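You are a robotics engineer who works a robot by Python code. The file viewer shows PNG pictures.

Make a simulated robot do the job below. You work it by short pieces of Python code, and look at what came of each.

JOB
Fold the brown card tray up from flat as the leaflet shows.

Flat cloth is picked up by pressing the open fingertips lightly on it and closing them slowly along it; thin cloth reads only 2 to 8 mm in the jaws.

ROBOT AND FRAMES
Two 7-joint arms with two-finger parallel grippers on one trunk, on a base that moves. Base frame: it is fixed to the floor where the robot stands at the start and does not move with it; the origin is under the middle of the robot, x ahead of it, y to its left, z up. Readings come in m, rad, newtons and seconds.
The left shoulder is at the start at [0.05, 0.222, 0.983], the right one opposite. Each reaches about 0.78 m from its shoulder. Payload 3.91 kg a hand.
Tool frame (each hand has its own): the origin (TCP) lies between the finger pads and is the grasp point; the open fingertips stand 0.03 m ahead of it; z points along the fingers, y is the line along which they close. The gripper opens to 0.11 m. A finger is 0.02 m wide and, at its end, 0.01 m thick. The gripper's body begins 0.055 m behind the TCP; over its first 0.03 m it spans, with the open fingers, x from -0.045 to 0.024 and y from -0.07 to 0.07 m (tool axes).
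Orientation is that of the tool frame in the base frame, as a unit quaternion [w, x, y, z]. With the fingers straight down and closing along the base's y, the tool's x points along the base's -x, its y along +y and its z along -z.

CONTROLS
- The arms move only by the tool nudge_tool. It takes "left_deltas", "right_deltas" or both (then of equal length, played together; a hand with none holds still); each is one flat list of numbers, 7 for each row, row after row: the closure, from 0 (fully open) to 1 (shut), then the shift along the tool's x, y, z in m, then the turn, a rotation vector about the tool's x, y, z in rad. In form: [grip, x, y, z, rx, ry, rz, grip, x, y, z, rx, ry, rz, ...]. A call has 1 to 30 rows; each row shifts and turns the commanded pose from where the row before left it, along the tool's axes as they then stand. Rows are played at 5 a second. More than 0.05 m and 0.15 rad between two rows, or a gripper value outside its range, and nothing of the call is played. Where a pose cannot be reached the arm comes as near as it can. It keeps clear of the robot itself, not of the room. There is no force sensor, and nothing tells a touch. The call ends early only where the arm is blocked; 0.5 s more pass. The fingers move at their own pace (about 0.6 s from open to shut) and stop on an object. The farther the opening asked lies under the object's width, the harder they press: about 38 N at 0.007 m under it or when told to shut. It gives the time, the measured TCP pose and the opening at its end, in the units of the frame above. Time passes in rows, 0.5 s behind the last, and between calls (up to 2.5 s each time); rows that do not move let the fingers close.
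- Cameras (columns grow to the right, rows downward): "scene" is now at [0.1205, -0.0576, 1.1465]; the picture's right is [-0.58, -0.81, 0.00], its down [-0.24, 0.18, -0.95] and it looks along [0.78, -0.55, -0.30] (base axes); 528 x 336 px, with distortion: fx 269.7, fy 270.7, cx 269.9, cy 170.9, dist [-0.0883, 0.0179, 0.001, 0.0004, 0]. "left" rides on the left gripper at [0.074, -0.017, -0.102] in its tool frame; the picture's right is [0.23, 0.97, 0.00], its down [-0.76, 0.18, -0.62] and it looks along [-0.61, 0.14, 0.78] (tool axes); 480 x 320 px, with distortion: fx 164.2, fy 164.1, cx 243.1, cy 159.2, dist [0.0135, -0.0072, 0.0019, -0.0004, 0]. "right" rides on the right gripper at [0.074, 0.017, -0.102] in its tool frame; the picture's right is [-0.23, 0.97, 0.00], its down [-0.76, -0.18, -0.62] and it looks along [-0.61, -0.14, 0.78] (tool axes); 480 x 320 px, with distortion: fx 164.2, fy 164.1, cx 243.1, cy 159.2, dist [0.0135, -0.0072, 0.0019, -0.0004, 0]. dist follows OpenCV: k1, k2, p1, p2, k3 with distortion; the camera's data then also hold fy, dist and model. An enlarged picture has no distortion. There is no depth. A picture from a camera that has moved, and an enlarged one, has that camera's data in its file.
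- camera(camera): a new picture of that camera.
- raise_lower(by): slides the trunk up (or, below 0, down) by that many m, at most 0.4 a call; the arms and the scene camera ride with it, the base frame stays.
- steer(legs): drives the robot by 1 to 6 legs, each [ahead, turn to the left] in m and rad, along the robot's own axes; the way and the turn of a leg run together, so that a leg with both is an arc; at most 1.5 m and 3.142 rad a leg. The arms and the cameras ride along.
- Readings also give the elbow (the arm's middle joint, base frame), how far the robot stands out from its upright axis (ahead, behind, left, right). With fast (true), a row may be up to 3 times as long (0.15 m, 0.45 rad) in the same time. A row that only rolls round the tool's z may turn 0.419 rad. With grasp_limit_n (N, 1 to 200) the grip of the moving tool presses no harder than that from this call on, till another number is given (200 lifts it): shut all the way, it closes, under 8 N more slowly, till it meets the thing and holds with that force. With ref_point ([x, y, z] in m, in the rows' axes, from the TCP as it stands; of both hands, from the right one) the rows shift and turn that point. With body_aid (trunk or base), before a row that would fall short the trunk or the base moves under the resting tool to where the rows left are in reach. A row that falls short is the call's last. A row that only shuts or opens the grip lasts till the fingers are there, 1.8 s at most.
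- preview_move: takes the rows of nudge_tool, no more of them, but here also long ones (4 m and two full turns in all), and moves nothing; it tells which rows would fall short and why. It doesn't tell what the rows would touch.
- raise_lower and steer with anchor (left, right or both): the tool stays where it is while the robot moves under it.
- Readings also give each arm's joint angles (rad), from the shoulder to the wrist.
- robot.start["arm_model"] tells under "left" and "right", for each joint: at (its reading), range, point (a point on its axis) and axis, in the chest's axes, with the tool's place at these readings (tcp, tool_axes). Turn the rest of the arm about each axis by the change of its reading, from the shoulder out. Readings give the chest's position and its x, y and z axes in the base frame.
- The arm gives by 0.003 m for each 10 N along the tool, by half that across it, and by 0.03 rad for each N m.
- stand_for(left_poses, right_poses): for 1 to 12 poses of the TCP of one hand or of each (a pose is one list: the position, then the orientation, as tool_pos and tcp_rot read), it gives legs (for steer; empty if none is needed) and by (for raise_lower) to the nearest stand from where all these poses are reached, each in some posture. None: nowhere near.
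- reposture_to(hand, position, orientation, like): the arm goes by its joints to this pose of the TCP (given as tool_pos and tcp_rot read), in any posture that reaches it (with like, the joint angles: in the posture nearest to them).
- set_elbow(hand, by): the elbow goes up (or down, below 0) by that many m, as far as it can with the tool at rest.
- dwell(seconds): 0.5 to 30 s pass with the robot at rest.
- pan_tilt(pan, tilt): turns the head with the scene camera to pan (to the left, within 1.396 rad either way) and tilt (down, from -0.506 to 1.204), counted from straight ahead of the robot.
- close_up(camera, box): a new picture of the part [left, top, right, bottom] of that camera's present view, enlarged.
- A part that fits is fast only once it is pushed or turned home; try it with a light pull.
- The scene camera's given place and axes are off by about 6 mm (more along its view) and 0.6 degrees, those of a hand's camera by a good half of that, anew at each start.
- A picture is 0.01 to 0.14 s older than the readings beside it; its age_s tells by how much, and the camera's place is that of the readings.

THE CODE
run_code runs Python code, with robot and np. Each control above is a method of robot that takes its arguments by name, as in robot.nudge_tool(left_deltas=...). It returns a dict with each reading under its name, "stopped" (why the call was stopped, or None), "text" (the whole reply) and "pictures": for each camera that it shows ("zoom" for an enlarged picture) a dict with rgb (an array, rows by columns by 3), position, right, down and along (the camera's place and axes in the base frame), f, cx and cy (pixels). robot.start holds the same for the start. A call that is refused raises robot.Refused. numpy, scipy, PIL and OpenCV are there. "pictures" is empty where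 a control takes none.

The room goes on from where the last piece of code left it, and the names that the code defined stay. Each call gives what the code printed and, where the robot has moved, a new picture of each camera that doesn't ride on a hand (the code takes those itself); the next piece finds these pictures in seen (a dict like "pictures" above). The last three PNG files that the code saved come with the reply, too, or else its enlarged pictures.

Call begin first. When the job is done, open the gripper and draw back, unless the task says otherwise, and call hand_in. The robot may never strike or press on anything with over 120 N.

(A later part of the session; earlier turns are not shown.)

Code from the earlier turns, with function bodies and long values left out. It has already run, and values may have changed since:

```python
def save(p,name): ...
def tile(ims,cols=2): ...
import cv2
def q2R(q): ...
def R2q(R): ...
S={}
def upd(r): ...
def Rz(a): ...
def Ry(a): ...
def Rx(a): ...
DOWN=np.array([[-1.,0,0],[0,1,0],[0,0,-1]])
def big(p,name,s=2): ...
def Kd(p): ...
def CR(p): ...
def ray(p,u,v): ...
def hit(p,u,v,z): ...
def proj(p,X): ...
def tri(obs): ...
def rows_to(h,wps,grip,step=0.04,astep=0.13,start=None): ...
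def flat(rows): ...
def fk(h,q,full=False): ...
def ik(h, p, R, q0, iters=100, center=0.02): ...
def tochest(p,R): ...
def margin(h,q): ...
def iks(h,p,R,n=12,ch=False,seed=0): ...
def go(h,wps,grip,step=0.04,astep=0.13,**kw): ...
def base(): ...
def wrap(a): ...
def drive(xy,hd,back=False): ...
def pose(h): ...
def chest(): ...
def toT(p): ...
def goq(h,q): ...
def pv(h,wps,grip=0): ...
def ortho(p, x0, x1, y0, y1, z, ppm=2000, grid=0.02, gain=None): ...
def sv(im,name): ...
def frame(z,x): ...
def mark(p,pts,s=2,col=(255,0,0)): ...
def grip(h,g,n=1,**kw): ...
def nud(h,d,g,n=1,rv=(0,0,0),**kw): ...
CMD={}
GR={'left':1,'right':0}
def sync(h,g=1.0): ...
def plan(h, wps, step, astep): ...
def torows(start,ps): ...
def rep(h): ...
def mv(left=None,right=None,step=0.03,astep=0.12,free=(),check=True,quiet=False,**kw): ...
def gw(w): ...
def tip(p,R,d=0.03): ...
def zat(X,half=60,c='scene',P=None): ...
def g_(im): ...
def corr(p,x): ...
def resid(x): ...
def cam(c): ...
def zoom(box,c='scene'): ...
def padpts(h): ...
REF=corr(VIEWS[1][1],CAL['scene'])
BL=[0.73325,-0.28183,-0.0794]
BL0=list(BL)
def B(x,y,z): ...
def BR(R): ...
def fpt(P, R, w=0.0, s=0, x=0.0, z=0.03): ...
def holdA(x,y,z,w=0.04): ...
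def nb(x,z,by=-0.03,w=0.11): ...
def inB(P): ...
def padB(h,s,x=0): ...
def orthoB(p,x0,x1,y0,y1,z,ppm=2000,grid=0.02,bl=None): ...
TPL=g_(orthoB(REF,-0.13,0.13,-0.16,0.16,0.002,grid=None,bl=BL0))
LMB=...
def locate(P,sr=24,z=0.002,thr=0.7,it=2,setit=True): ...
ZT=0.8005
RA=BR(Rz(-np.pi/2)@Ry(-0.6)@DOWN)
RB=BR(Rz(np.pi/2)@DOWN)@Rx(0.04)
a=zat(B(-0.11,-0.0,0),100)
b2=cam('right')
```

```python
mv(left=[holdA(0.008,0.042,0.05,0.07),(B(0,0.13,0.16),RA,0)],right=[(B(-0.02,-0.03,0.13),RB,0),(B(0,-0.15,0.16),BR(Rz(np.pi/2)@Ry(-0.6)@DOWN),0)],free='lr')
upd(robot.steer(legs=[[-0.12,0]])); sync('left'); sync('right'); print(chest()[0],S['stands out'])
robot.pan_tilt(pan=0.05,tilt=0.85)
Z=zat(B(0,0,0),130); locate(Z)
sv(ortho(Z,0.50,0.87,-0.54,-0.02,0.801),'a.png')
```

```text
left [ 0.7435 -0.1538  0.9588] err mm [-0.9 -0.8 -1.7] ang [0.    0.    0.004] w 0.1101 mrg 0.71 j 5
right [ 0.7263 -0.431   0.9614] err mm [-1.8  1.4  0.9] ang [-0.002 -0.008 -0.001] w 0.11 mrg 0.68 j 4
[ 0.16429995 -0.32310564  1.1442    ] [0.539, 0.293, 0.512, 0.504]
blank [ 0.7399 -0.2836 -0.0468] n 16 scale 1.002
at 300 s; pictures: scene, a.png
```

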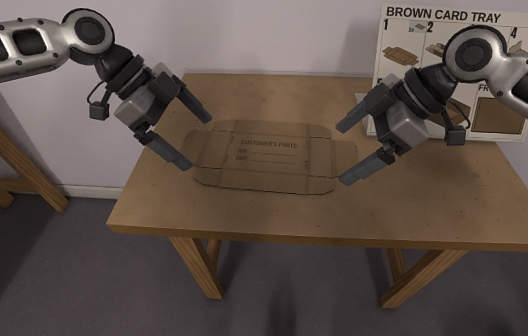

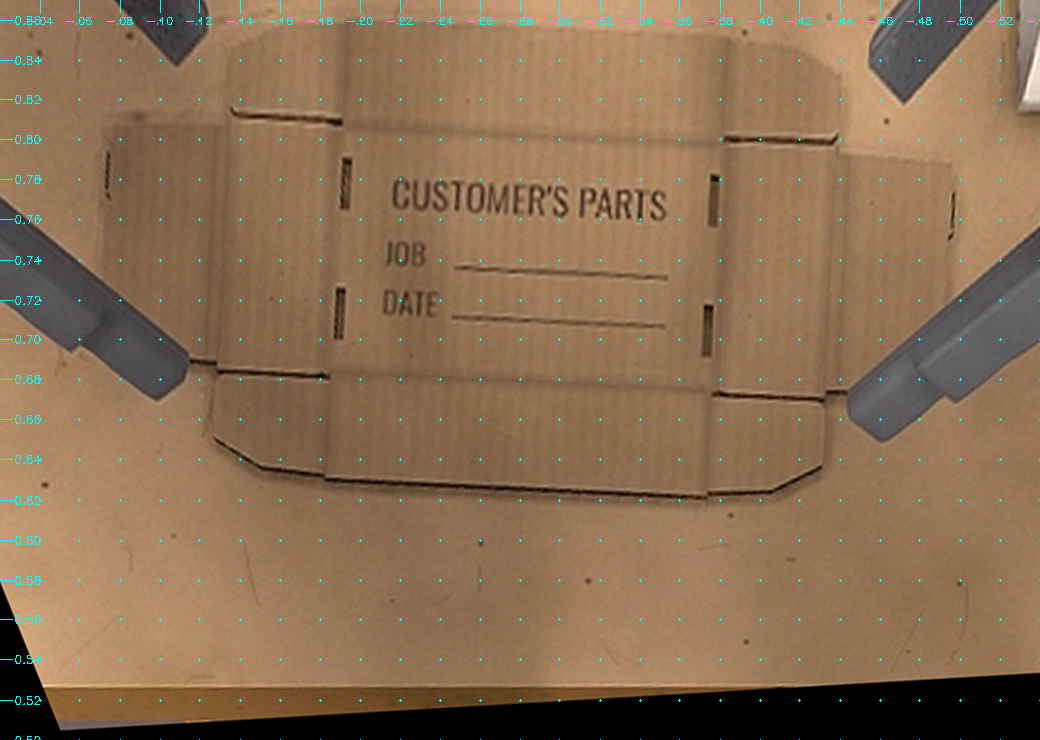

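```python
def RH(h,tilt=0.6,yaw=np.pi/2): return BR(Rz(-yaw if h=='left' else yaw)@Ry(-tilt)@DOWN)
def hold(h,x,y,z,w=0.04,tilt=0.6,yaw=np.pi/2): return fpt(B(x,y,z),RH(h,tilt,yaw),w,0,x=0.01)
def drag2(target,x=0.0,y=0.065,w=0.05,z=-0.002,step=0.004,lift=True):
    mv(left=[hold('left',x,y,0.07,w),hold('left',x,y,0.012,w)],right=[hold('right',x,-y,0.07,w),hold('right',x,-y,0.012,w)],free='lr',quiet=True)
    mv(left=[hold('left',x,y,z,w)],right=[hold('right',x,-y,z,w)],step=0.005)
    b0=np.array(BL); b1=np.array(target); n=int(np.ceil((np.linalg.norm((b1-b0)[:2])+abs(b1[2]-b0[2])*y)/step)); L=[];Rr=[]
    for i in range(1,n+1):
        BL[:]=b0+(b1-b0)*i/n; L.append(hold('left',x,y,z,w)); Rr.append(hold('right',x,-y,z,w))
    mv(left=L,right=Rr)
drag2([0.607,-0.29,0.0])
mv(left=[hold('left',0,0.065,0.012,0.05)],right=[hold('right',0,-0.065,0.03,0.05),hold('right',0,-0.15,0.12,0.11)],free='lr')
robot.pan_tilt(pan=0.05,tilt=1.0)
Z=zat(B(0,0,0),150); locate(Z,sr=50)
sv(ortho(Z,0.46,0.76,-0.54,-0.02,0.8025),'a.png')
```

```text
left [ 0.7431 -0.2085  0.833 ] err mm [-0.2  1.4  4.1] ang [-0.004 -0.002 -0.001] w 0.05 mrg 0.62 j 5
right [ 0.7352 -0.3564  0.8334] err mm [-1.2  0.7  4.5] ang [ 0.003 -0.003  0.003] w 0.05 mrg 0.68 j 2
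left [ 0.608  -0.2147  0.8327] err mm [1.  1.6 3.8] ang [-0.002 -0.004 -0.004] w 0.0496 mrg 0.65 j 3
right [ 0.6071 -0.3653  0.8322] err mm [ 0.1 -1.6  3.3] ang [ 0.    -0.006 -0.003] w 0.0496 mrg 0.85 j 4
left [ 0.6068 -0.2165  0.8426] err mm [-0.2 -0.2 -0.3] ang [ 0.002  0.001 -0.004] w 0.0501 mrg 0.62 j 3
right [ 0.6067 -0.45    0.9527] err mm [-0.3 -1.3  1.8] ang [-0.003 -0.003 -0.002] w 0.1102 mrg 0.7 j 4
locate failed 1
at 314 s; pictures: scene, a.png
```

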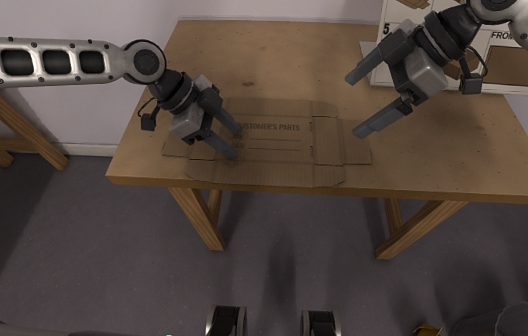

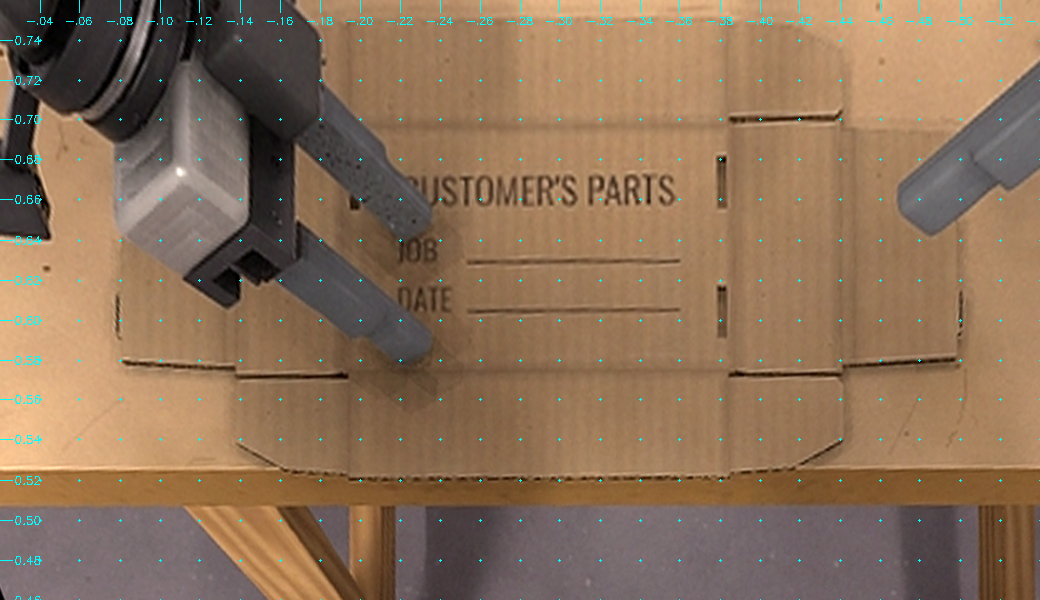

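```python
BL[:]=[0.636,-0.289,0.0]; locate(Z)
drag2([BL[0]-0.04,BL[1],0.0])
mv(left=[hold('left',0,0.065,0.012,0.05)],right=[hold('right',0,-0.065,0.03,0.05),hold('right',0,-0.15,0.12,0.11)],free='lr')
BL[0]+=0.008
Z=zat(B(0,0,0),150); locate(Z,sr=30)
sv(ortho(Z,0.46,0.76,-0.54,-0.02,0.8025),'a.png')
```

```text
blank [ 0.6362 -0.2893  0.004 ] n 13 scale 1.002
left [ 0.6346 -0.2158  0.8333] err mm [-1.3 -0.1  4.4] ang [-0.001 -0.002  0.002] w 0.0501 mrg 0.65 j 3
right [ 0.6363 -0.3626  0.8334] err mm [-0.2  0.4  4.5] ang [ 0.003 -0.003 -0.004] w 0.0499 mrg 0.91 j 6
left [ 0.5975 -0.2132  0.8335] err mm [1.3 2.5 4.6] ang [-0.002 -0.008  0.   ] w 0.0493 mrg 0.61 j 3
right [ 0.5985 -0.366   0.8326] err mm [ 2.3 -2.9  3.7] ang [ 0.003 -0.006 -0.001] w 0.0494 mrg 0.81 j 4
left [ 0.5953 -0.2141  0.8438] err mm [-0.8  1.6  0.9] ang [ 0.    -0.004 -0.004] w 0.0498 mrg 0.62 j 3
right [ 0.5963 -0.4506  0.9493] err mm [ 0.1 -2.6 -1.6] ang [ 0.003 -0.004 -0.007] w 0.1102 mrg 0.65 j 4
blank [ 0.6039 -0.2901  0.0021] n 15 scale 1.003
at 323 s; pictures: scene, a.png
```

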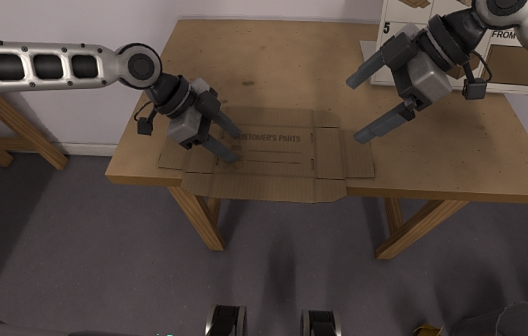

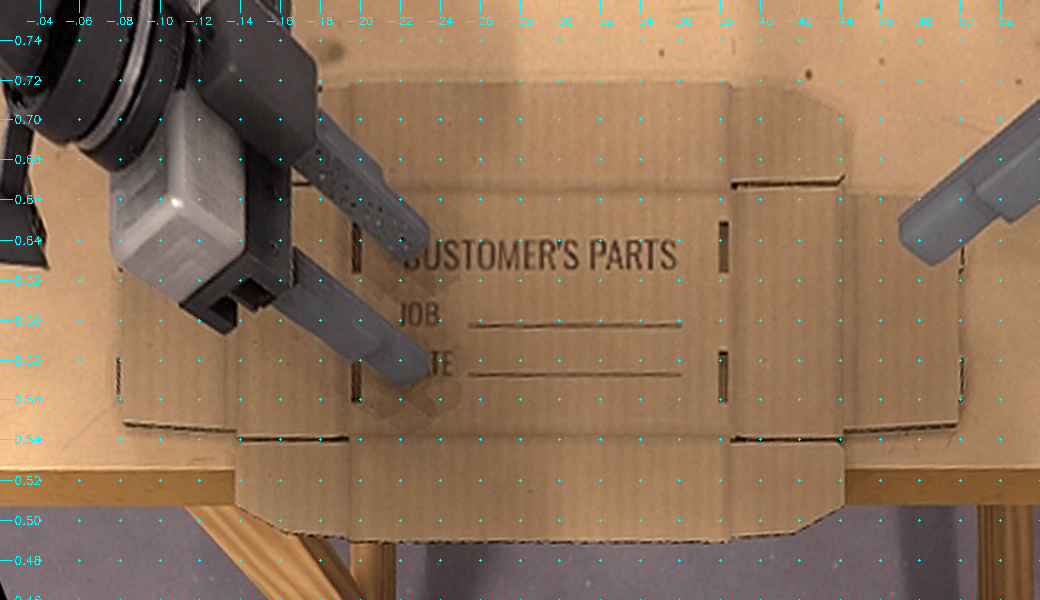

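```python
def rb(x,z,roll,by=-0.035,w=0.06,tilt=0.15): return fpt(B(x,by,z),RH('right',tilt)@Rx(roll),w,1)
mv(left=[hold('left',0.008,0.05,0.012,0.03)],right=[rb(-0.14,0.06,0.6),rb(-0.13,-0.015,0.6)],free='lr')
mv(left=[hold('left',0.008,0.05,-0.002,0.03)],right=[rb(-0.104,-0.018,0.6)],step=0.005)
a=zat(B(-0.1,-0.03,0),70,'right')
mv(right=[rb(-0.103,0.0,0.6),rb(-0.100,0.012,0.6),rb(-0.092,0.024,0.6)],step=0.004)
sv(tile([a,cam('right'),zat(B(-0.05,0,0),110),cam('left')]),'a.png')
```

```text
left [ 0.6116 -0.2313  0.8435] err mm [-0.2  0.   0.6] ang [ 0.     0.001 -0.   ] w 0.0305 mrg 0.64 j 3
right [ 0.4816 -0.3326  0.8278] err mm [-0.2 -1.1  1.1] ang [-0.003 -0.     0.002] w 0.0602 mrg 0.27 j 4
left [ 0.6102 -0.2327  0.8335] err mm [-1.6 -1.4  4.6] ang [-0.006 -0.002  0.   ] w 0.0305 mrg 0.63 j 3
right [ 0.5065 -0.3318  0.8252] err mm [-1.4 -0.3  1.5] ang [-0.003 -0.     0.002] w 0.0602 mrg 0.35 j 4
right [ 0.5179 -0.3336  0.8661] err mm [-2.  -2.1  0.4] ang [-0.002  0.008  0.006] w 0.0605 mrg 0.3 j 4
at 330 s; pictures: scene, a.png
```

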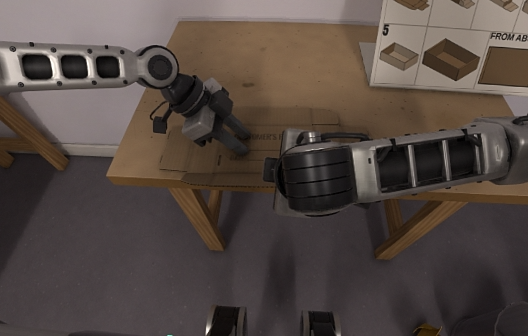

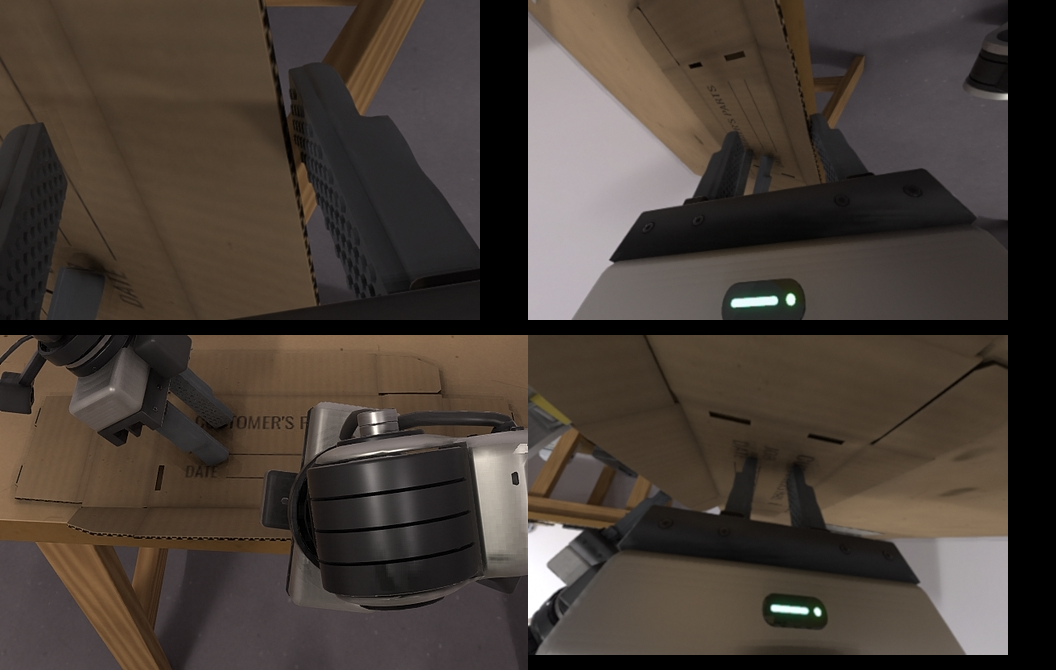

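```python
WC=0.061; HW=0.0525; EC=0.0945; NC=0.0973; ZM=0.001
ANG={'wn':0,'wf':0,'enl':0,'enr':0,'efl':0,'efr':0,'ol':0,'sl':0,'il':0,'or':0,'sr':0,'ir':0}
def panels(A=None):
    A=dict(ANG,**(A or {})); out={}
    out['base']=[np.array([x,y,ZM]) for x,y in((-WC,-NC),(WC,-NC),(WC,NC),(-WC,NC))]
    for n,sx in(('n',-1),('f',1)):
        t=np.radians(A['w'+n]); up=np.array([sx*np.cos(t),0,np.sin(t)]); inn=np.array([-sx*np.sin(t),0,np.cos(t)]); o=np.array([sx*WC,0,ZM]); ey=np.array([0,1.,0])
        out['w'+n]=[o-EC*ey,o+EC*ey,o+EC*ey+HW*up,o-EC*ey+HW*up]
        for m,sy in(('l',1),('r',-1)):
            e=np.radians(A['e'+n+m]); d=sy*ey*np.cos(e)+inn*np.sin(e); oo=o+sy*EC*ey
            out['e'+n+m]=[oo+d*a+up*b_ for a,b_ in((0,0.0035),(0.054,0.0035),(0.057,0.006),(0.057,0.037),(0.031,0.0505),(0,0.051))]
    for m,sy in(('l',1),('r',-1)):
        o=np.array([0,sy*NC,ZM]); t=0; ex=np.array([1.,0,0])
        for k,L,w0,w1 in(('o',0.053,0.0625,0.0625),('s',0.007,0.0605,0.0605),('i',0.052,0.0605,0.0565)):
            t+=np.radians(A[k+m]); o2=o+L*np.array([0,sy*np.cos(t),np.sin(t)])
            out[k+m]=[o-w0*ex,o+w0*ex,o2+w1*ex,o2-w1*ex]; o=o2
    return out
def bright(p,s=1,tgt=120):
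    im=np.asarray(p['rgb']).astype(np.float32); g=tgt/max(20,np.median(im[...,0]))
    im=np.clip(im*g,0,255).astype(np.uint8)
    return cv2.resize(im,None,fx=s,fy=s,interpolation=cv2.INTER_CUBIC) if s!=1 else im
def over(p,A=None,s=2,keys=None,col=(0,255,255)):
    im=bright(p,s)
    for k,pl in panels(A).items():
        if keys and k not in keys: continue
        pts=[]
        for a,b_ in zip(pl,pl[1:]+pl[:1]):
            n=max(2,int(np.linalg.norm(b_-a)/0.005)); pts+=[B(*(a+(b_-a)*i/n)) for i in range(n)]
        pts=np.array(pts); ok=((pts-p['position'])@p['along'])>0.02
        if ok.any():
            for u,v in proj(p,pts[ok]):
                if abs(u)<1e4 and abs(v)<1e4: cv2.circle(im,(int((u+.5)*s),int((v+.5)*s)),1,col,-1)
    return im
mv(right=[rb(-0.078,0.032,0.35),rb(-0.062,0.035,0.1),rb(-0.046,0.032,0.0)],step=0.005,astep=0.05)
a=cam('right'); c=zat(B(-0.05,0,0),110)
mv(right=[rb(-0.12,0.035,0.0,w=0.11)],step=0.008)
b2=cam('right'); d=zat(B(-0.05,0,0),110)
sv(tile([over(a,{'wn':117},1),over(b2,{'wn':80},1),over(c,{'wn':117},1),over(d,{'wn':80},1)]),'a.png')
```

```text
right [ 0.5857 -0.3297  0.8649] err mm [-2.3 -0.1  2.7] ang [0.007 0.006 0.009] w 0.0607 mrg 0.52 j 6
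right [ 0.5398 -0.3292  0.8666] err mm [0.7 0.5 1.4] ang [0.003 0.002 0.002] w 0.1096 mrg 0.49 j 6
at 336 s; pictures: scene, a.png
```

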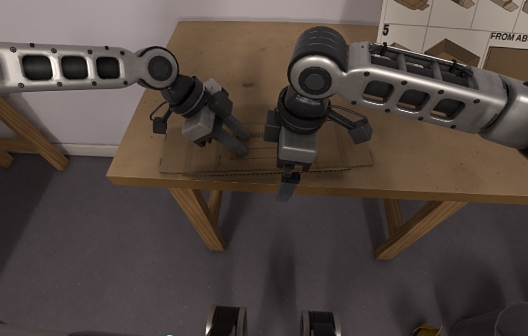

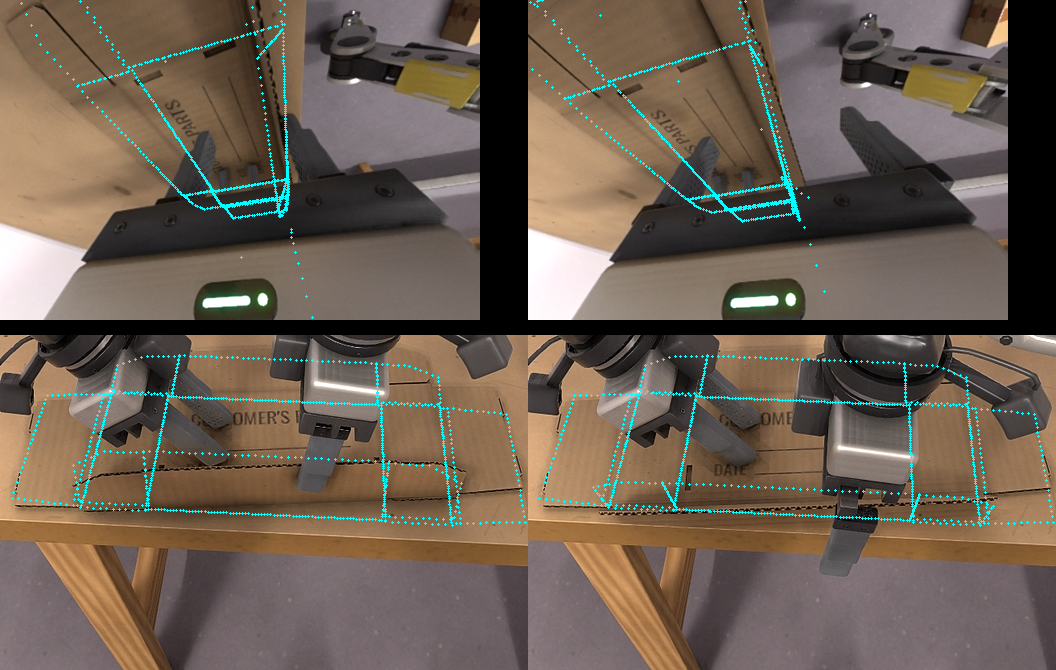

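```python
BL[2]+=0.08; BL[0]+=0.005
locate(d,sr=30)
def darkscore(p,pts):
    g=cv2.cvtColor(np.asarray(p['rgb']).astype(np.uint8),cv2.COLOR_RGB2GRAY).astype(np.float32)
    g=np.log(g+5); g=cv2.GaussianBlur(g,(0,0),4)-cv2.GaussianBlur(g,(0,0),0.8)
    uv=proj(p,pts).astype(np.float32); v=cv2.remap(g,uv[:,:1],uv[:,1:],cv2.INTER_LINEAR)
    return np.clip(v,-0.3,0.3).mean()
def edgepts(k,A,idx):
    pl=panels(A)[k]; pts=[]
    for i in idx:
        a,b_=pl[i],pl[(i+1)%len(pl)]; n=max(2,int(np.linalg.norm(b_-a)/0.001)); pts+=[B(*(a+(b_-a)*j/n)) for j in range(n)]
    return np.array(pts)
def fitang(k,ps,lo=0,hi=175,A=None,top=3):
    idx=[2] if k[0]=='w' else [2,3,4] if k[0]=='e' else [1,3] if k[0]=='o' else [1,2,3]
    ths=np.arange(lo,hi,1.0); sc=np.array([np.mean([darkscore(p,edgepts(k,dict(A or {},**{k:t}),idx)) for p in ps]) for t in ths])
    pk=[i for i in range(len(ths)) if sc[i]==sc[max(0,i-4):i+5].max()]; pk.sort(key=lambda i:-sc[i])
    print(k,[(int(ths[i]),round(float(sc[i]),3)) for i in pk[:top]]); return float(ths[pk[0]])
fitang('wn',[c]);fitang('wn',[a]); fitang('wn',[b2]); ANG['wn']=fitang('wn',[d])
sv(over(d),'a.png')
```

```text
blank [ 0.6154 -0.2886  0.101 ] n 4 scale 1.017
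wn [(89, 0.23), (56, 0.141), (109, 0.061)]
wn [(88, 0.156), (94, 0.115), (149, 0.073)]
wn [(53, 0.2), (76, 0.116), (118, 0.046)]
wn [(53, 0.175), (68, 0.061), (109, 0.06)]
at 336 s; pictures: a.png
```

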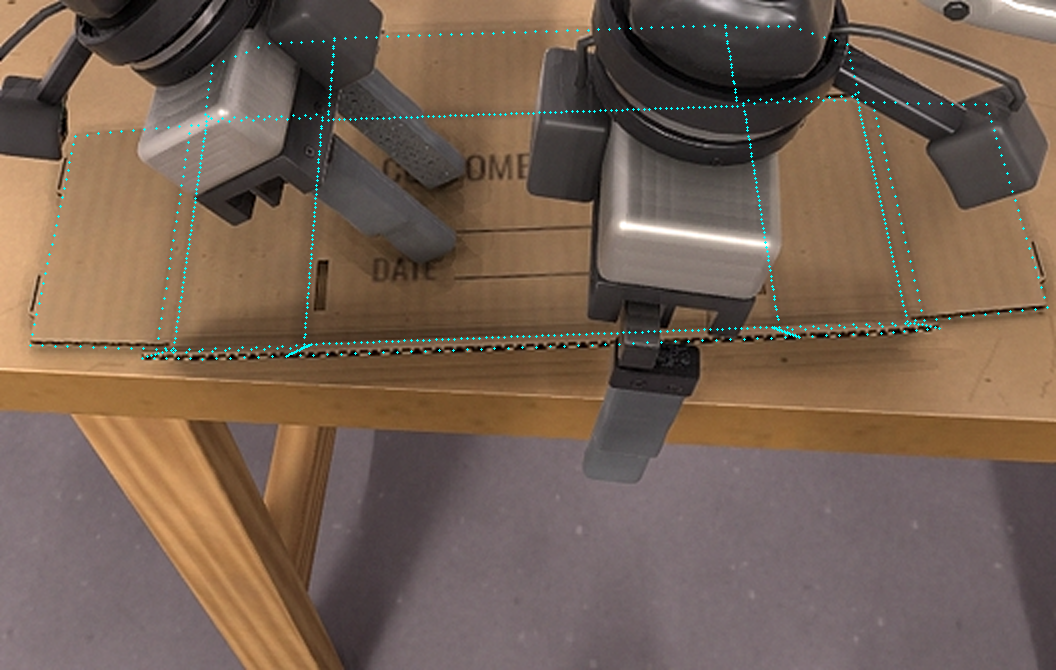

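```python
def wallpose(h,sx,th,r=0.025,by=0.0,w=0.0,dz=0.0,tilt=0.0):
    # fingertips at radius r on wall (sx=-1 near,+1 far) standing at th degrees
    t=np.radians(th); up=np.array([sx*np.cos(t),0,np.sin(t)]); s=1 if h=='left' else -1
    R=BR(frame(-up,[0,s,0]))@Ry(-tilt)
    return fpt(B(*(np.array([sx*WC,by,ZM+dz])+r*up)),R,w)
def arc(f,a0,a1,d=3.0):
    n=max(1,int(np.ceil(abs(a1-a0)/d))); return [f(a0+(a1-a0)*i/n) for i in range(1,n+1)]
mv(left=[hold('left',0.008,0.05,0.03,0.03),hold('left',0.0,0.20,0.12,0.08)],right=[rb(-0.12,0.08,0.0,w=0.11)],free='lr',quiet=True)
mv(right=[wallpose('right',-1,53,0.075,w=0.026),wallpose('right',-1,53,0.075,w=0.026)],free='r')
mv(right=[wallpose('right',-1,53,0.026,w=0.026)],step=0.01)
a=cam('right')
mv(right=[wallpose('right',-1,53,0.026,w=0.0)]*3,grasp_limit_n=200)
mv(right=arc(lambda t:wallpose('right',-1,t,0.026),53,128))
b2=cam('right'); c=zat(B(-0.05,0,0),130); e=cam('left')
mv(right=arc(lambda t:wallpose('right',-1,t,0.026),128,90,4))
mv(right=[wallpose('right',-1,90,0.026,w=0.05)]*2)
d=zat(B(-0.05,0,0),130)
locate(d); fitang('wn',[c]); fitang('wn',[d])
sv(tile([bright(a),bright(b2),bright(c),bright(e),bright(d),bright(cam('right'))]),'a.png')
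```

```text
right [ 0.4916 -0.3032  0.8845] err mm [-0.2 -2.1 -0.9] ang [0.001 0.002 0.   ] w 0.0257 mrg 0.2 j 6
right [ 0.5226 -0.2981  0.8473] err mm [1.5 0.1 1.1] ang [-0.001  0.003  0.001] w 0.0257 mrg 0.34 j 6
right [ 0.5224 -0.2981  0.847 ] err mm [1.3 0.  0.8] ang [-0.001  0.004  0.001] w 0.0023 mrg 0.34 j 6
right [ 0.5885 -0.2892  0.846 ] err mm [-0.5  2.   0.4] ang [0.004 0.    0.004] w 0.0023 mrg 0.06 j 6
right [ 0.5556 -0.2944  0.8564] err mm [ 0.9  0.3 -1.1] ang [0.004 0.002 0.001] w 0.0023 mrg 0.39 j 6
right [ 0.5557 -0.2944  0.8565] err mm [ 1.   0.3 -1. ] ang [0.006 0.001 0.001] w 0.0503 mrg 0.39 j 6
blank [ 0.6149 -0.2884  0.1017] n 6 scale 1.004
wn [(55, 0.152), (156, 0.147), (127, 0.147)]
wn [(84, 0.234), (56, 0.131), (92, 0.065)]
at 351 s; pictures: scene, a.png
```

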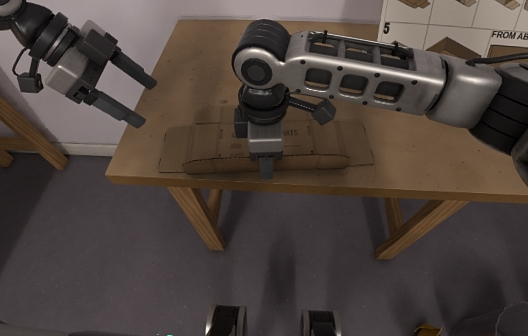

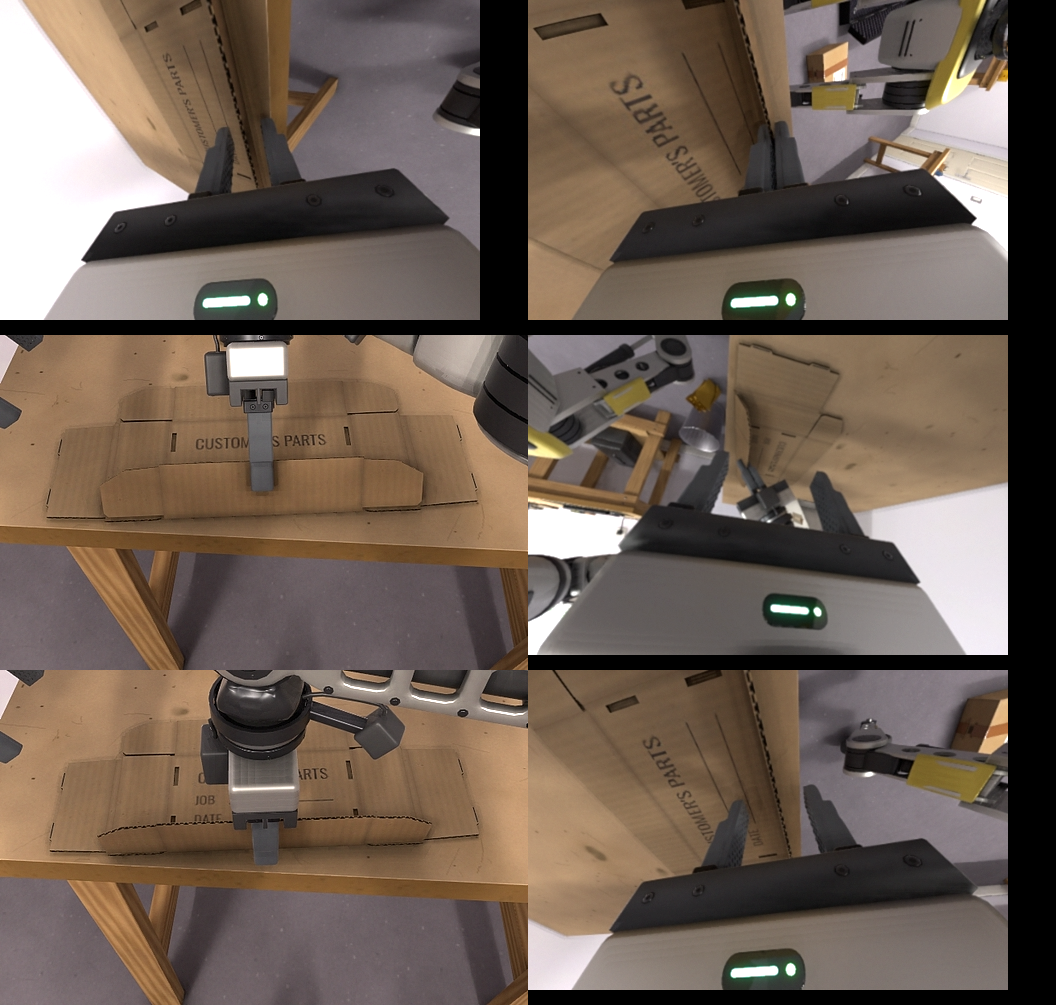

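```python
wp=lambda t,w=0.0:wallpose('right',-1,t,0.030,w=w,tilt=0.25)
mv(right=[wp(84,0.03)],step=0.01,quiet=True); mv(right=[wp(84)]*3,quiet=True)
mv(right=arc(wp,84,133))
mv(right=arc(wp,133,90,4),quiet=True)
mv(right=[wp(90,0.05)]*2,quiet=True)
d=zat(B(-0.05,0,0),130); locate(d); ANG['wn']=fitang('wn',[d],60,120)
def carryplan(h,f,target,dz=0.008,step=0.012,astep=0.08):
    b0=np.array(BL); b1=np.array(target); n=int(np.ceil(max(np.linalg.norm((b1-b0)[:2])/step,abs(b1[2]-b0[2])/astep))); L=[]
    for i in range(0,n+1):
        BL[:]=b0+(b1-b0)*i/n; p,R,g=f(); L.append((p+[0,0,dz],R,g))
    return L
wp=lambda t=90,w=0.0:wallpose('right',-1,t,0.026,w=w)
mv(right=[wp(90,0.03)],step=0.01,quiet=True); mv(right=[wp()]*3)
keep=list(BL)
L=carryplan('right',wp,[0.71,-0.28,0.0])+carryplan('right',wp,[0.71,-0.28,-np.pi])
BL[:]=keep
print(robot.preview_move(right_deltas=flat(torows(CMD['right'],L[::2])))['text'],S['right_joint angles'])
```

```text
right [ 0.5954 -0.2971  0.8449] err mm [0.3 0.8 0.2] ang [ 0.003 -0.005 -0.001] w 0.0017 mrg 0.12 j 6
blank [ 0.6143 -0.287   0.1017] n 6 scale 1.004
wn [(89, 0.207), (108, 0.025), (119, 0.011)]
right [ 0.5537 -0.292   0.8569] err mm [ 0.1  1.2 -0.6] ang [ 0.005 -0.004  0.   ] w 0.002 mrg 0.42 j 6
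right hand would fall short: row 15, 16, 17, 18, 19, 20, 21, 22, 23, 24, 25 (row 15: joint 2 at its end (1 is at the shoulder); short by 0.01 m and 0.157 rad; no clear posture reaches the last pose from here; it does with the base 0.1 m ahead and 0.0 to the left; it does with the tool turned by [0.332, -0.401, 0.0] rad about the base axes; with body_aid the robot looks for a place from which the rows are in reach) [1.26, 0.183, -1.504, 1.632, 1.264, -1.592, -0.227]
at 362 s; pictures: scene, 539_zoom.png
```

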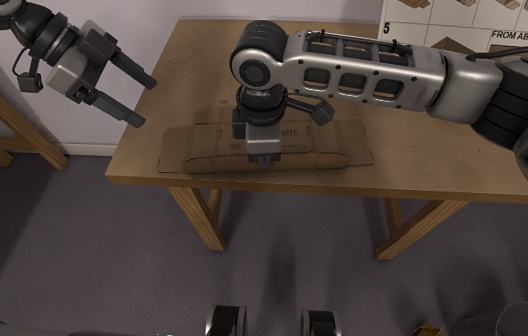

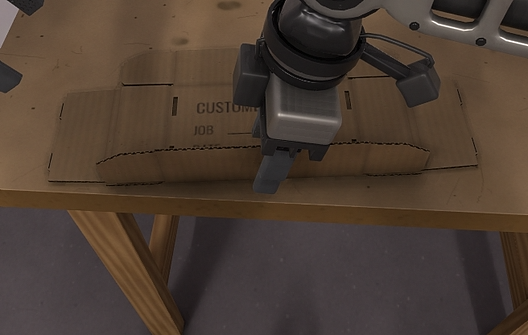

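```python
L=carryplan('right',wp,[0.655,-0.31,0.0])+carryplan('right',wp,[0.655,-0.31,-np.pi])
t=robot.preview_move(right_deltas=flat(torows(CMD['right'],L[::2])))['text']; print(t)
if 'short' in t: BL[:]=keep
else:
    mv(left=[([0.58,-0.02,0.98],Rz(-1.2)@Ry(-0.5)@DOWN)],quiet=True)
    mv(right=L[:22]); a=cam('scene'); mv(right=L[22:])
    mv(right=carryplan('right',wp,[0.604,-0.29,-np.pi]))
    mv(right=[wp()],step=0.004)
    d=zat(B(0,0,0),150); locate(d)
    sv(over(d),'a.png'); big(a,'b.png',1)
```

```text
every row is in reach
right [ 0.6366 -0.2488  0.8646] err mm [ 0.5  3.1 -0.9] ang [0.004 0.001 0.006] w 0.002 mrg 0.34 j 2
right [ 0.7164 -0.307   0.8653] err mm [ 0.4  3.  -0.2] ang [ 0.002 -0.001 -0.001] w 0.002 mrg 0.31 j 2
right [ 0.6649 -0.2885  0.8653] err mm [-0.1  1.5 -0.2] ang [0.001 0.002 0.   ] w 0.002 mrg 0.33 j 6
right [ 0.6658 -0.2892  0.8574] err mm [ 0.8  0.8 -0.1] ang [-0.     0.003  0.   ] w 0.002 mrg 0.34 j 6
blank [ 0.6032 -0.2867 -3.1427] n 16 scale 1.006
at 376 s; pictures: scene, a.png, b.png
```

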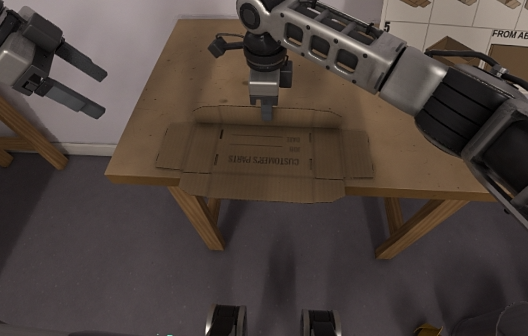

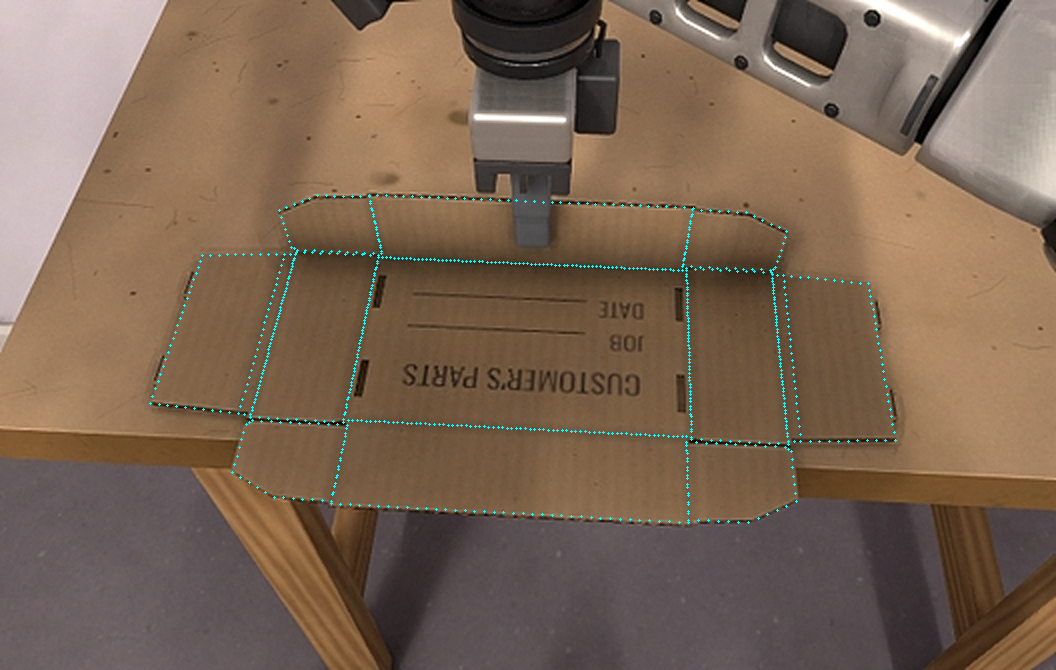

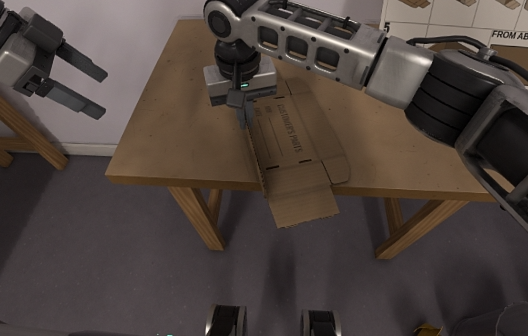

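```python
mv(right=[wp(90,0.04)]*2,quiet=True)
p,R=CMD['right']; mv(right=[(p+[0,0,0.06],R),([0.62,-0.36,0.95],DOWN),([0.56,-0.36,0.95],Rz(np.pi/2)@DOWN)],free='r',quiet=True)
def flip():
    global TPL,LMB,ANG
    TPL=TPL[::-1,::-1].copy(); LMB=-LMB; BL[2]=wrap(BL[2]+np.pi)
    sw=str.maketrans('nflr','fnrl'); ANG={k[0]+k[1:].translate(sw):v for k,v in ANG.items()}
flip(); print(BL,ANG)
def rb(x,z,roll,by=-0.028,w=0.06,tilt=0.15): return fpt(B(x,by,z),RH('right',tilt)@Rx(roll),w,1)
mv(left=[hold('left',0.0,0.06,0.09,0.05,0.5),hold('left',0.0,0.05,0.012,0.05,0.5)],right=[rb(-0.14,0.06,0.6),rb(-0.13,-0.015,0.6)],free='lr')
mv(left=[hold('left',0.0,0.05,-0.002,0.05,0.5)],right=[rb(-0.104,-0.018,0.6)],step=0.005)
mv(right=[rb(-0.103,0.0,0.6),rb(-0.100,0.012,0.6),rb(-0.092,0.024,0.6),rb(-0.078,0.034,0.45),rb(-0.060,0.040,0.3)],step=0.004,astep=0.05)
c=zat(B(-0.05,0,0),130)
mv(right=[rb(-0.12,0.04,0.3),rb(-0.12,0.09,0.3)],step=0.01,quiet=True)
mv(left=[hold('left',0.0,0.055,0.08,0.05,0.5),hold('left',0.0,0.20,0.12,0.08)],right=[hold('right',-0.03,-0.18,0.12,0.08)],free='lr',quiet=True)
d=zat(B(0,0,0),130); locate(d,sr=40); ANG['wn']=fitang('wn',[d],20,100); ANG['wf']=fitang('wf',[d],60,120)
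sv(over(d),'a.png'); sv(bright(c),'b.png')
```

```text
[np.float64(0.6031901661545589), np.float64(-0.2866607461178794), np.float64(-0.0011236548719000261)] {'wf': 89.0, 'wn': 0, 'efr': 0, 'efl': 0, 'enr': 0, 'enl': 0, 'or': 0, 'sr': 0, 'ir': 0, 'ol': 0, 'sl': 0, 'il': 0}
left [ 0.6027 -0.2316  0.8447] err mm [-0.5 -0.6  1.1] ang [-0.002 -0.002  0.   ] w 0.0499 mrg 0.71 j 3
right [ 0.481  -0.3191  0.8276] err mm [0.  1.6 0.9] ang [-0.003  0.008 -0.003] w 0.0601 mrg 0.31 j 4
left [ 0.6025 -0.2324  0.8343] err mm [-0.7 -1.3  4.7] ang [-0.005 -0.003  0.001] w 0.0499 mrg 0.72 j 3
right [ 0.5058 -0.3196  0.8218] err mm [-1.2  1.2 -1.9] ang [-0.    -0.002 -0.005] w 0.0601 mrg 0.37 j 4
right [ 0.5621 -0.3211  0.8762] err mm [-0.9 -0.8 -1.4] ang [-0.006  0.004  0.007] w 0.0608 mrg 0.56 j 4
blank [ 0.6089 -0.2849  0.0857] n 16 scale 1.003
wn [(44, 0.224), (59, 0.168), (81, 0.058)]
wf [(89, 0.271), (66, 0.001), (108, -0.004)]
at 399 s; pictures: scene, a.png, b.png
```

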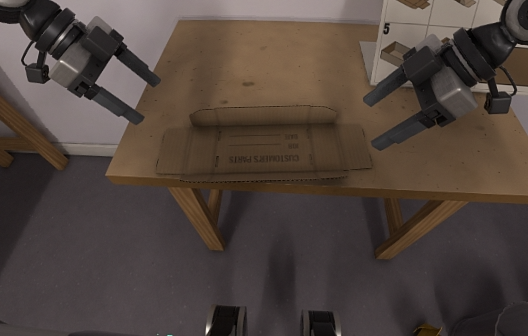

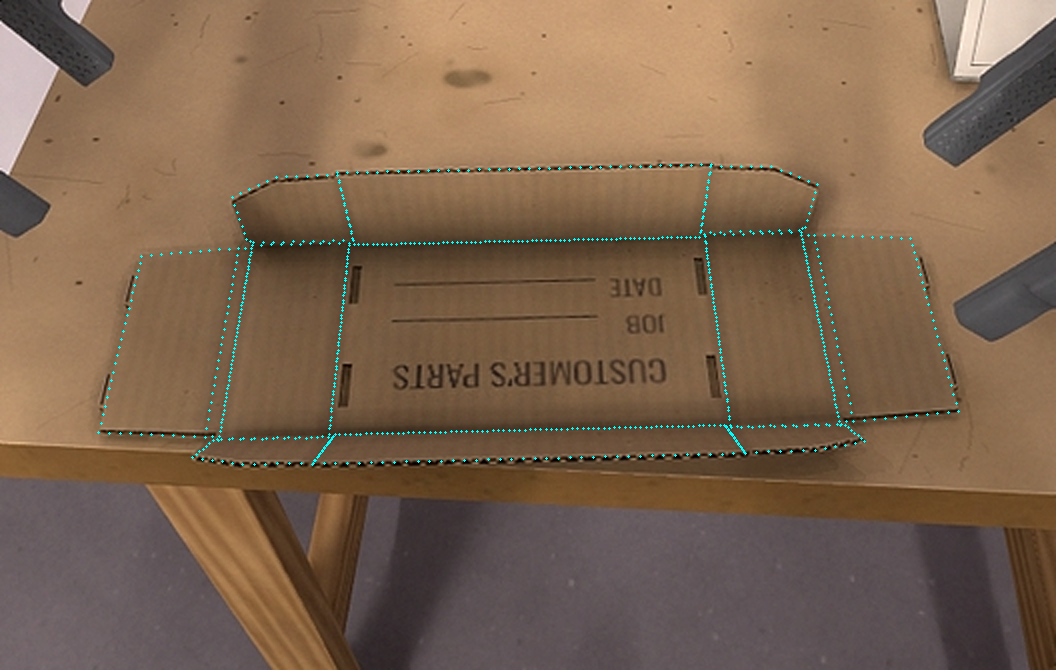

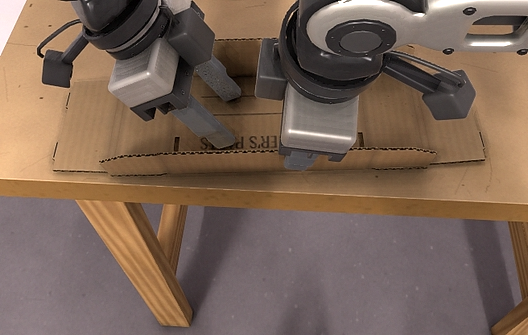

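```python
wp=lambda t=90,w=0.0:wallpose('right',-1,t,0.035,w=w)
mv(right=[wallpose('right',-1,46,0.085,w=0.026,by=-0.03),wallpose('right',-1,44,0.075,w=0.026)],free='r')
mv(right=[wp(44,0.026)],step=0.01,quiet=True); mv(right=[wp(44)]*3)
mv(right=arc(wp,44,90))
mv(right=carryplan('right',wp,[0.635,-0.30,-0.25],dz=0.002)+[wp()])
mv(right=arc(wp,90,124)); a=cam('left')
mv(right=arc(wp,124,133,1.5)); b2=cam('left'); c=zat(B(0,0,0),130); e=cam('right')
mv(right=arc(wp,133,90,4),quiet=True)
mv(right=[wp(90,0.05)]*2,quiet=True)
d=zat(B(0,0,0),130); locate(d); ANG['wn']=fitang('wn',[d],60,120); ANG['wf']=fitang('wf',[d],60,120)
sv(tile([bright(b2),bright(c),bright(e),over(d,s=1)]),'a.png')
```

```text
right [ 0.4727 -0.2944  0.874 ] err mm [-0.1  2.1 -0.4] ang [-0.002 -0.005  0.003] w 0.0258 mrg 0.06 j 6
right [ 0.5017 -0.295   0.8464] err mm [ 0.2 -1.  -0.3] ang [-0.001 -0.005 -0.006] w 0.0017 mrg 0.19 j 6
right [ 0.5484 -0.2914  0.8652] err mm [ 0.3 -1.3 -1.3] ang [-0.002 -0.006  0.001] w 0.0017 mrg 0.3 j 6
right [ 0.5764 -0.2878  0.8665] err mm [ 0.6 -2.9  0. ] ang [-0.003 -0.003 -0.   ] w 0.0017 mrg 0.29 j 6
right [ 0.6125 -0.2954  0.8563] err mm [ 1.4 -1.5  0.9] ang [ 0.001  0.001 -0.001] w 0.0017 mrg 0.14 j 6
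right [ 0.6186 -0.2973  0.8489] err mm [-0.2 -1.4 -0.1] ang [-0.006 -0.017  0.   ] w 0.0017 mrg 0.06 j 4
blank [ 0.6343 -0.3005 -0.2405] n 5 scale 1.0
wn [(89, 0.213), (99, 0.037), (115, -0.002)]
wf [(93, 0.075), (113, 0.005), (60, -0.008)]
at 417 s; pictures: scene, a.png
```

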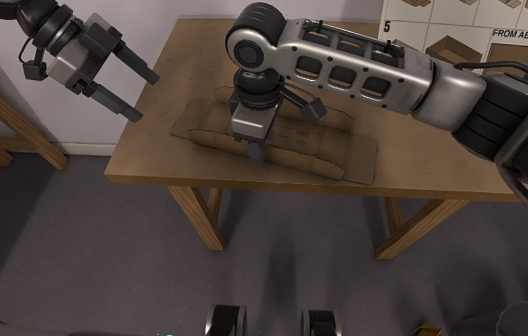

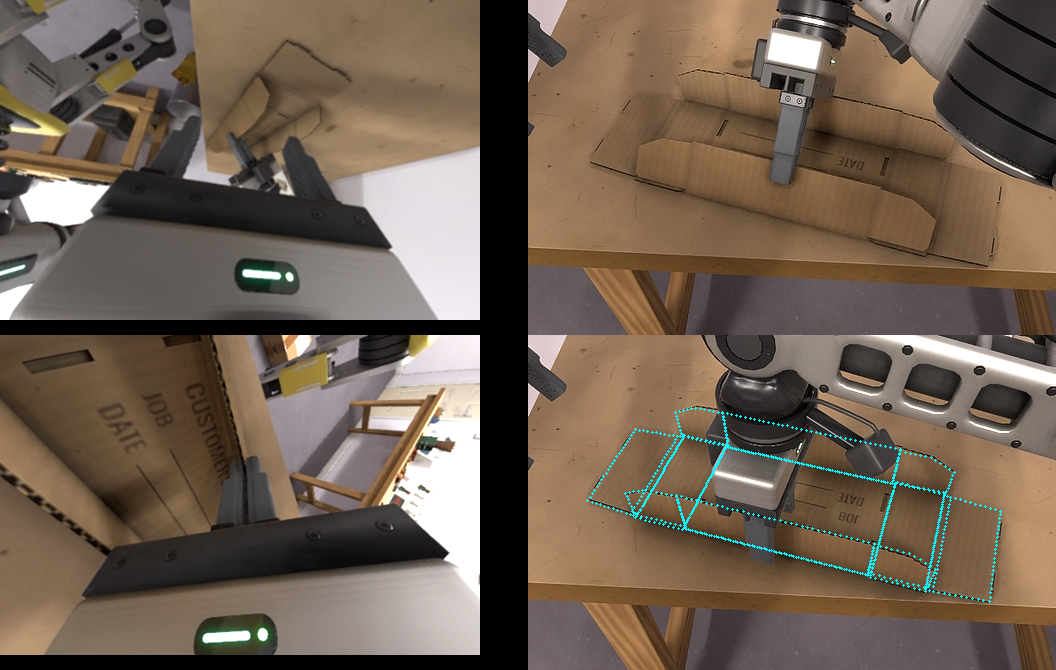

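```python
ANG['wf']=89
mv(right=[wallpose('right',-1,89,0.06,w=0.03),wallpose('right',-1,89,0.06,by=-0.03,w=0.03,tilt=0.35)],quiet=True,free='r')
wh=lambda w=0.0:wallpose('right',-1,89,0.026,by=-0.03,w=w,tilt=0.35)
mv(right=[wh(0.03)],step=0.01,quiet=True); mv(right=[wh()]*3,quiet=True)
mv(right=carryplan('right',wh,[0.62,-0.31,0.0],dz=0.002)+[wh()])
d=zat(B(0,0,0),130); locate(d)
def earpose(h,sx,sy,e,r=0.036,z=0.022,gap=0.0):
    e=np.radians(e); d=np.array([-sx*np.sin(e),sy*np.cos(e),0]); n=np.array([sx*np.cos(e),sy*np.sin(e),0])
    c=np.array([sx*WC,sy*EC,z])+r*d+(gap+0.0012+0.01*(abs(n[0])+abs(n[1])))*n
    return fpt(B(*c),RH(h,0.0),0)
ep=lambda e,**k:earpose('left',-1,1,e,**k)
mv(left=[ep(0,z=0.08,gap=0.01),ep(0,gap=0.01)],free='l')
mv(left=arc(ep,0,90,5)); a=cam('left')
mv(left=arc(ep,90,130,4)); b2=cam('left'); c=zat(B(0,0.08,0.02),80)
mv(left=arc(ep,130,60,6)+[ep(60,z=0.08)],quiet=True)
mv(left=[hold('left',-0.02,0.2,0.1,0.0,0.3)],quiet=True,free='l')
d=zat(B(0,0.08,0.02),80); ANG['enl']=fitang('enl',[d],30,140); fitang('enl',[b2],90,160)
sv(tile([bright(a),bright(b2),bright(c),over(d,s=1)]),'a.png')
```

```text
right [ 0.5581 -0.3522  0.855 ] err mm [ 0.  -1.9 -0.7] ang [-0.    -0.016  0.   ] w 0.0023 mrg 0.62 j 4
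blank [ 0.6214 -0.3089  0.0112] n 3 scale 1.006
left [ 0.5454 -0.1797  0.8757] err mm [ 7.7 -0.3 23.2] ang [-0.009 -0.042  0.007] w 0.0084 mrg 0.49 j 4
STOPPED stopped in row 2 (left hand): the arm was blocked; the commanded pose is now the measured one
['stopped in row 2 (left hand): the arm was blocked; the commanded pose is now the measured one']
left [ 0.5504 -0.1808  0.8728] err mm [-44.8  22.7  20.3] ang [-0.001 -0.036  0.009] w 0.0002 mrg 0.51 j 4
Traceback (most recent call last):
  File "code61", line 13, in <module>
    mv(left=arc(ep,0,90,5)); a=cam('left')
    ~~^^^^^^^^^^^^^^^^^^^^^
  File "code30", line 40, in mv
    print(odd); [rep(h) for h in P]; [sync(h) for h in P]; raise RuntimeError('stopped')
                                                           ^^^^^^^^^^^^^^^^^^^^^^^^^^^^^
RuntimeError: stopped
at 425 s; pictures: scene, 615_zoom.png
```

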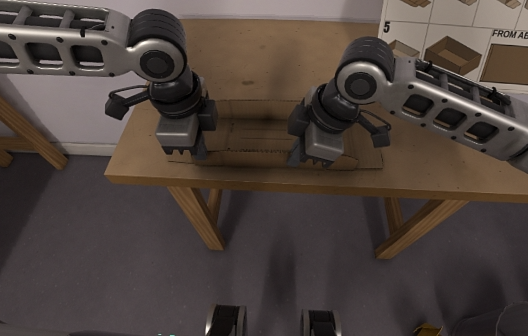

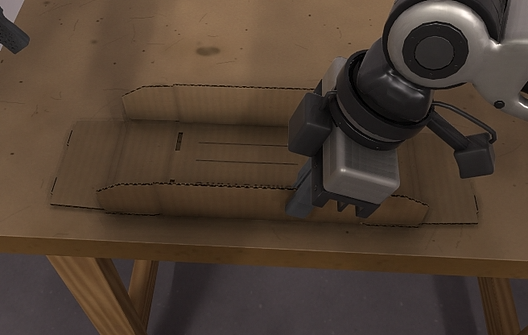

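```python
print(S['left_tool_pos'],GR,padB('left',0))
a=cam('left'); c=zat(B(-0.06,0.12,0.04),50)
p,R=CMD['left']; mv(left=[(p+[0,0,0.04],R,1.0)],step=0.01)
mv(left=[hold('left',-0.02,0.22,0.1,0.0,0.3)],quiet=True,free='l')
d=zat(B(0,0.03,0.02),110); locate(d)
sv(tile([bright(a),bright(c),bright(cam('left')),bright(zat(B(-0.06,0.12,0.03),45))]),'a.png'); sv(over(d),'b.png')
```

```text
[0.5091, -0.2764, 0.8728] {'left': 1.0, 'right': 1.0} [-0.06849331  0.12889305  0.04231903]
left [ 0.5499 -0.1809  0.9089] err mm [-0.5 -0.1 -3.9] ang [ 0.008  0.006 -0.001] w 0.0001 mrg 0.5 j 4
locate failed 0
at 428 s; pictures: scene, a.png, b.png
```

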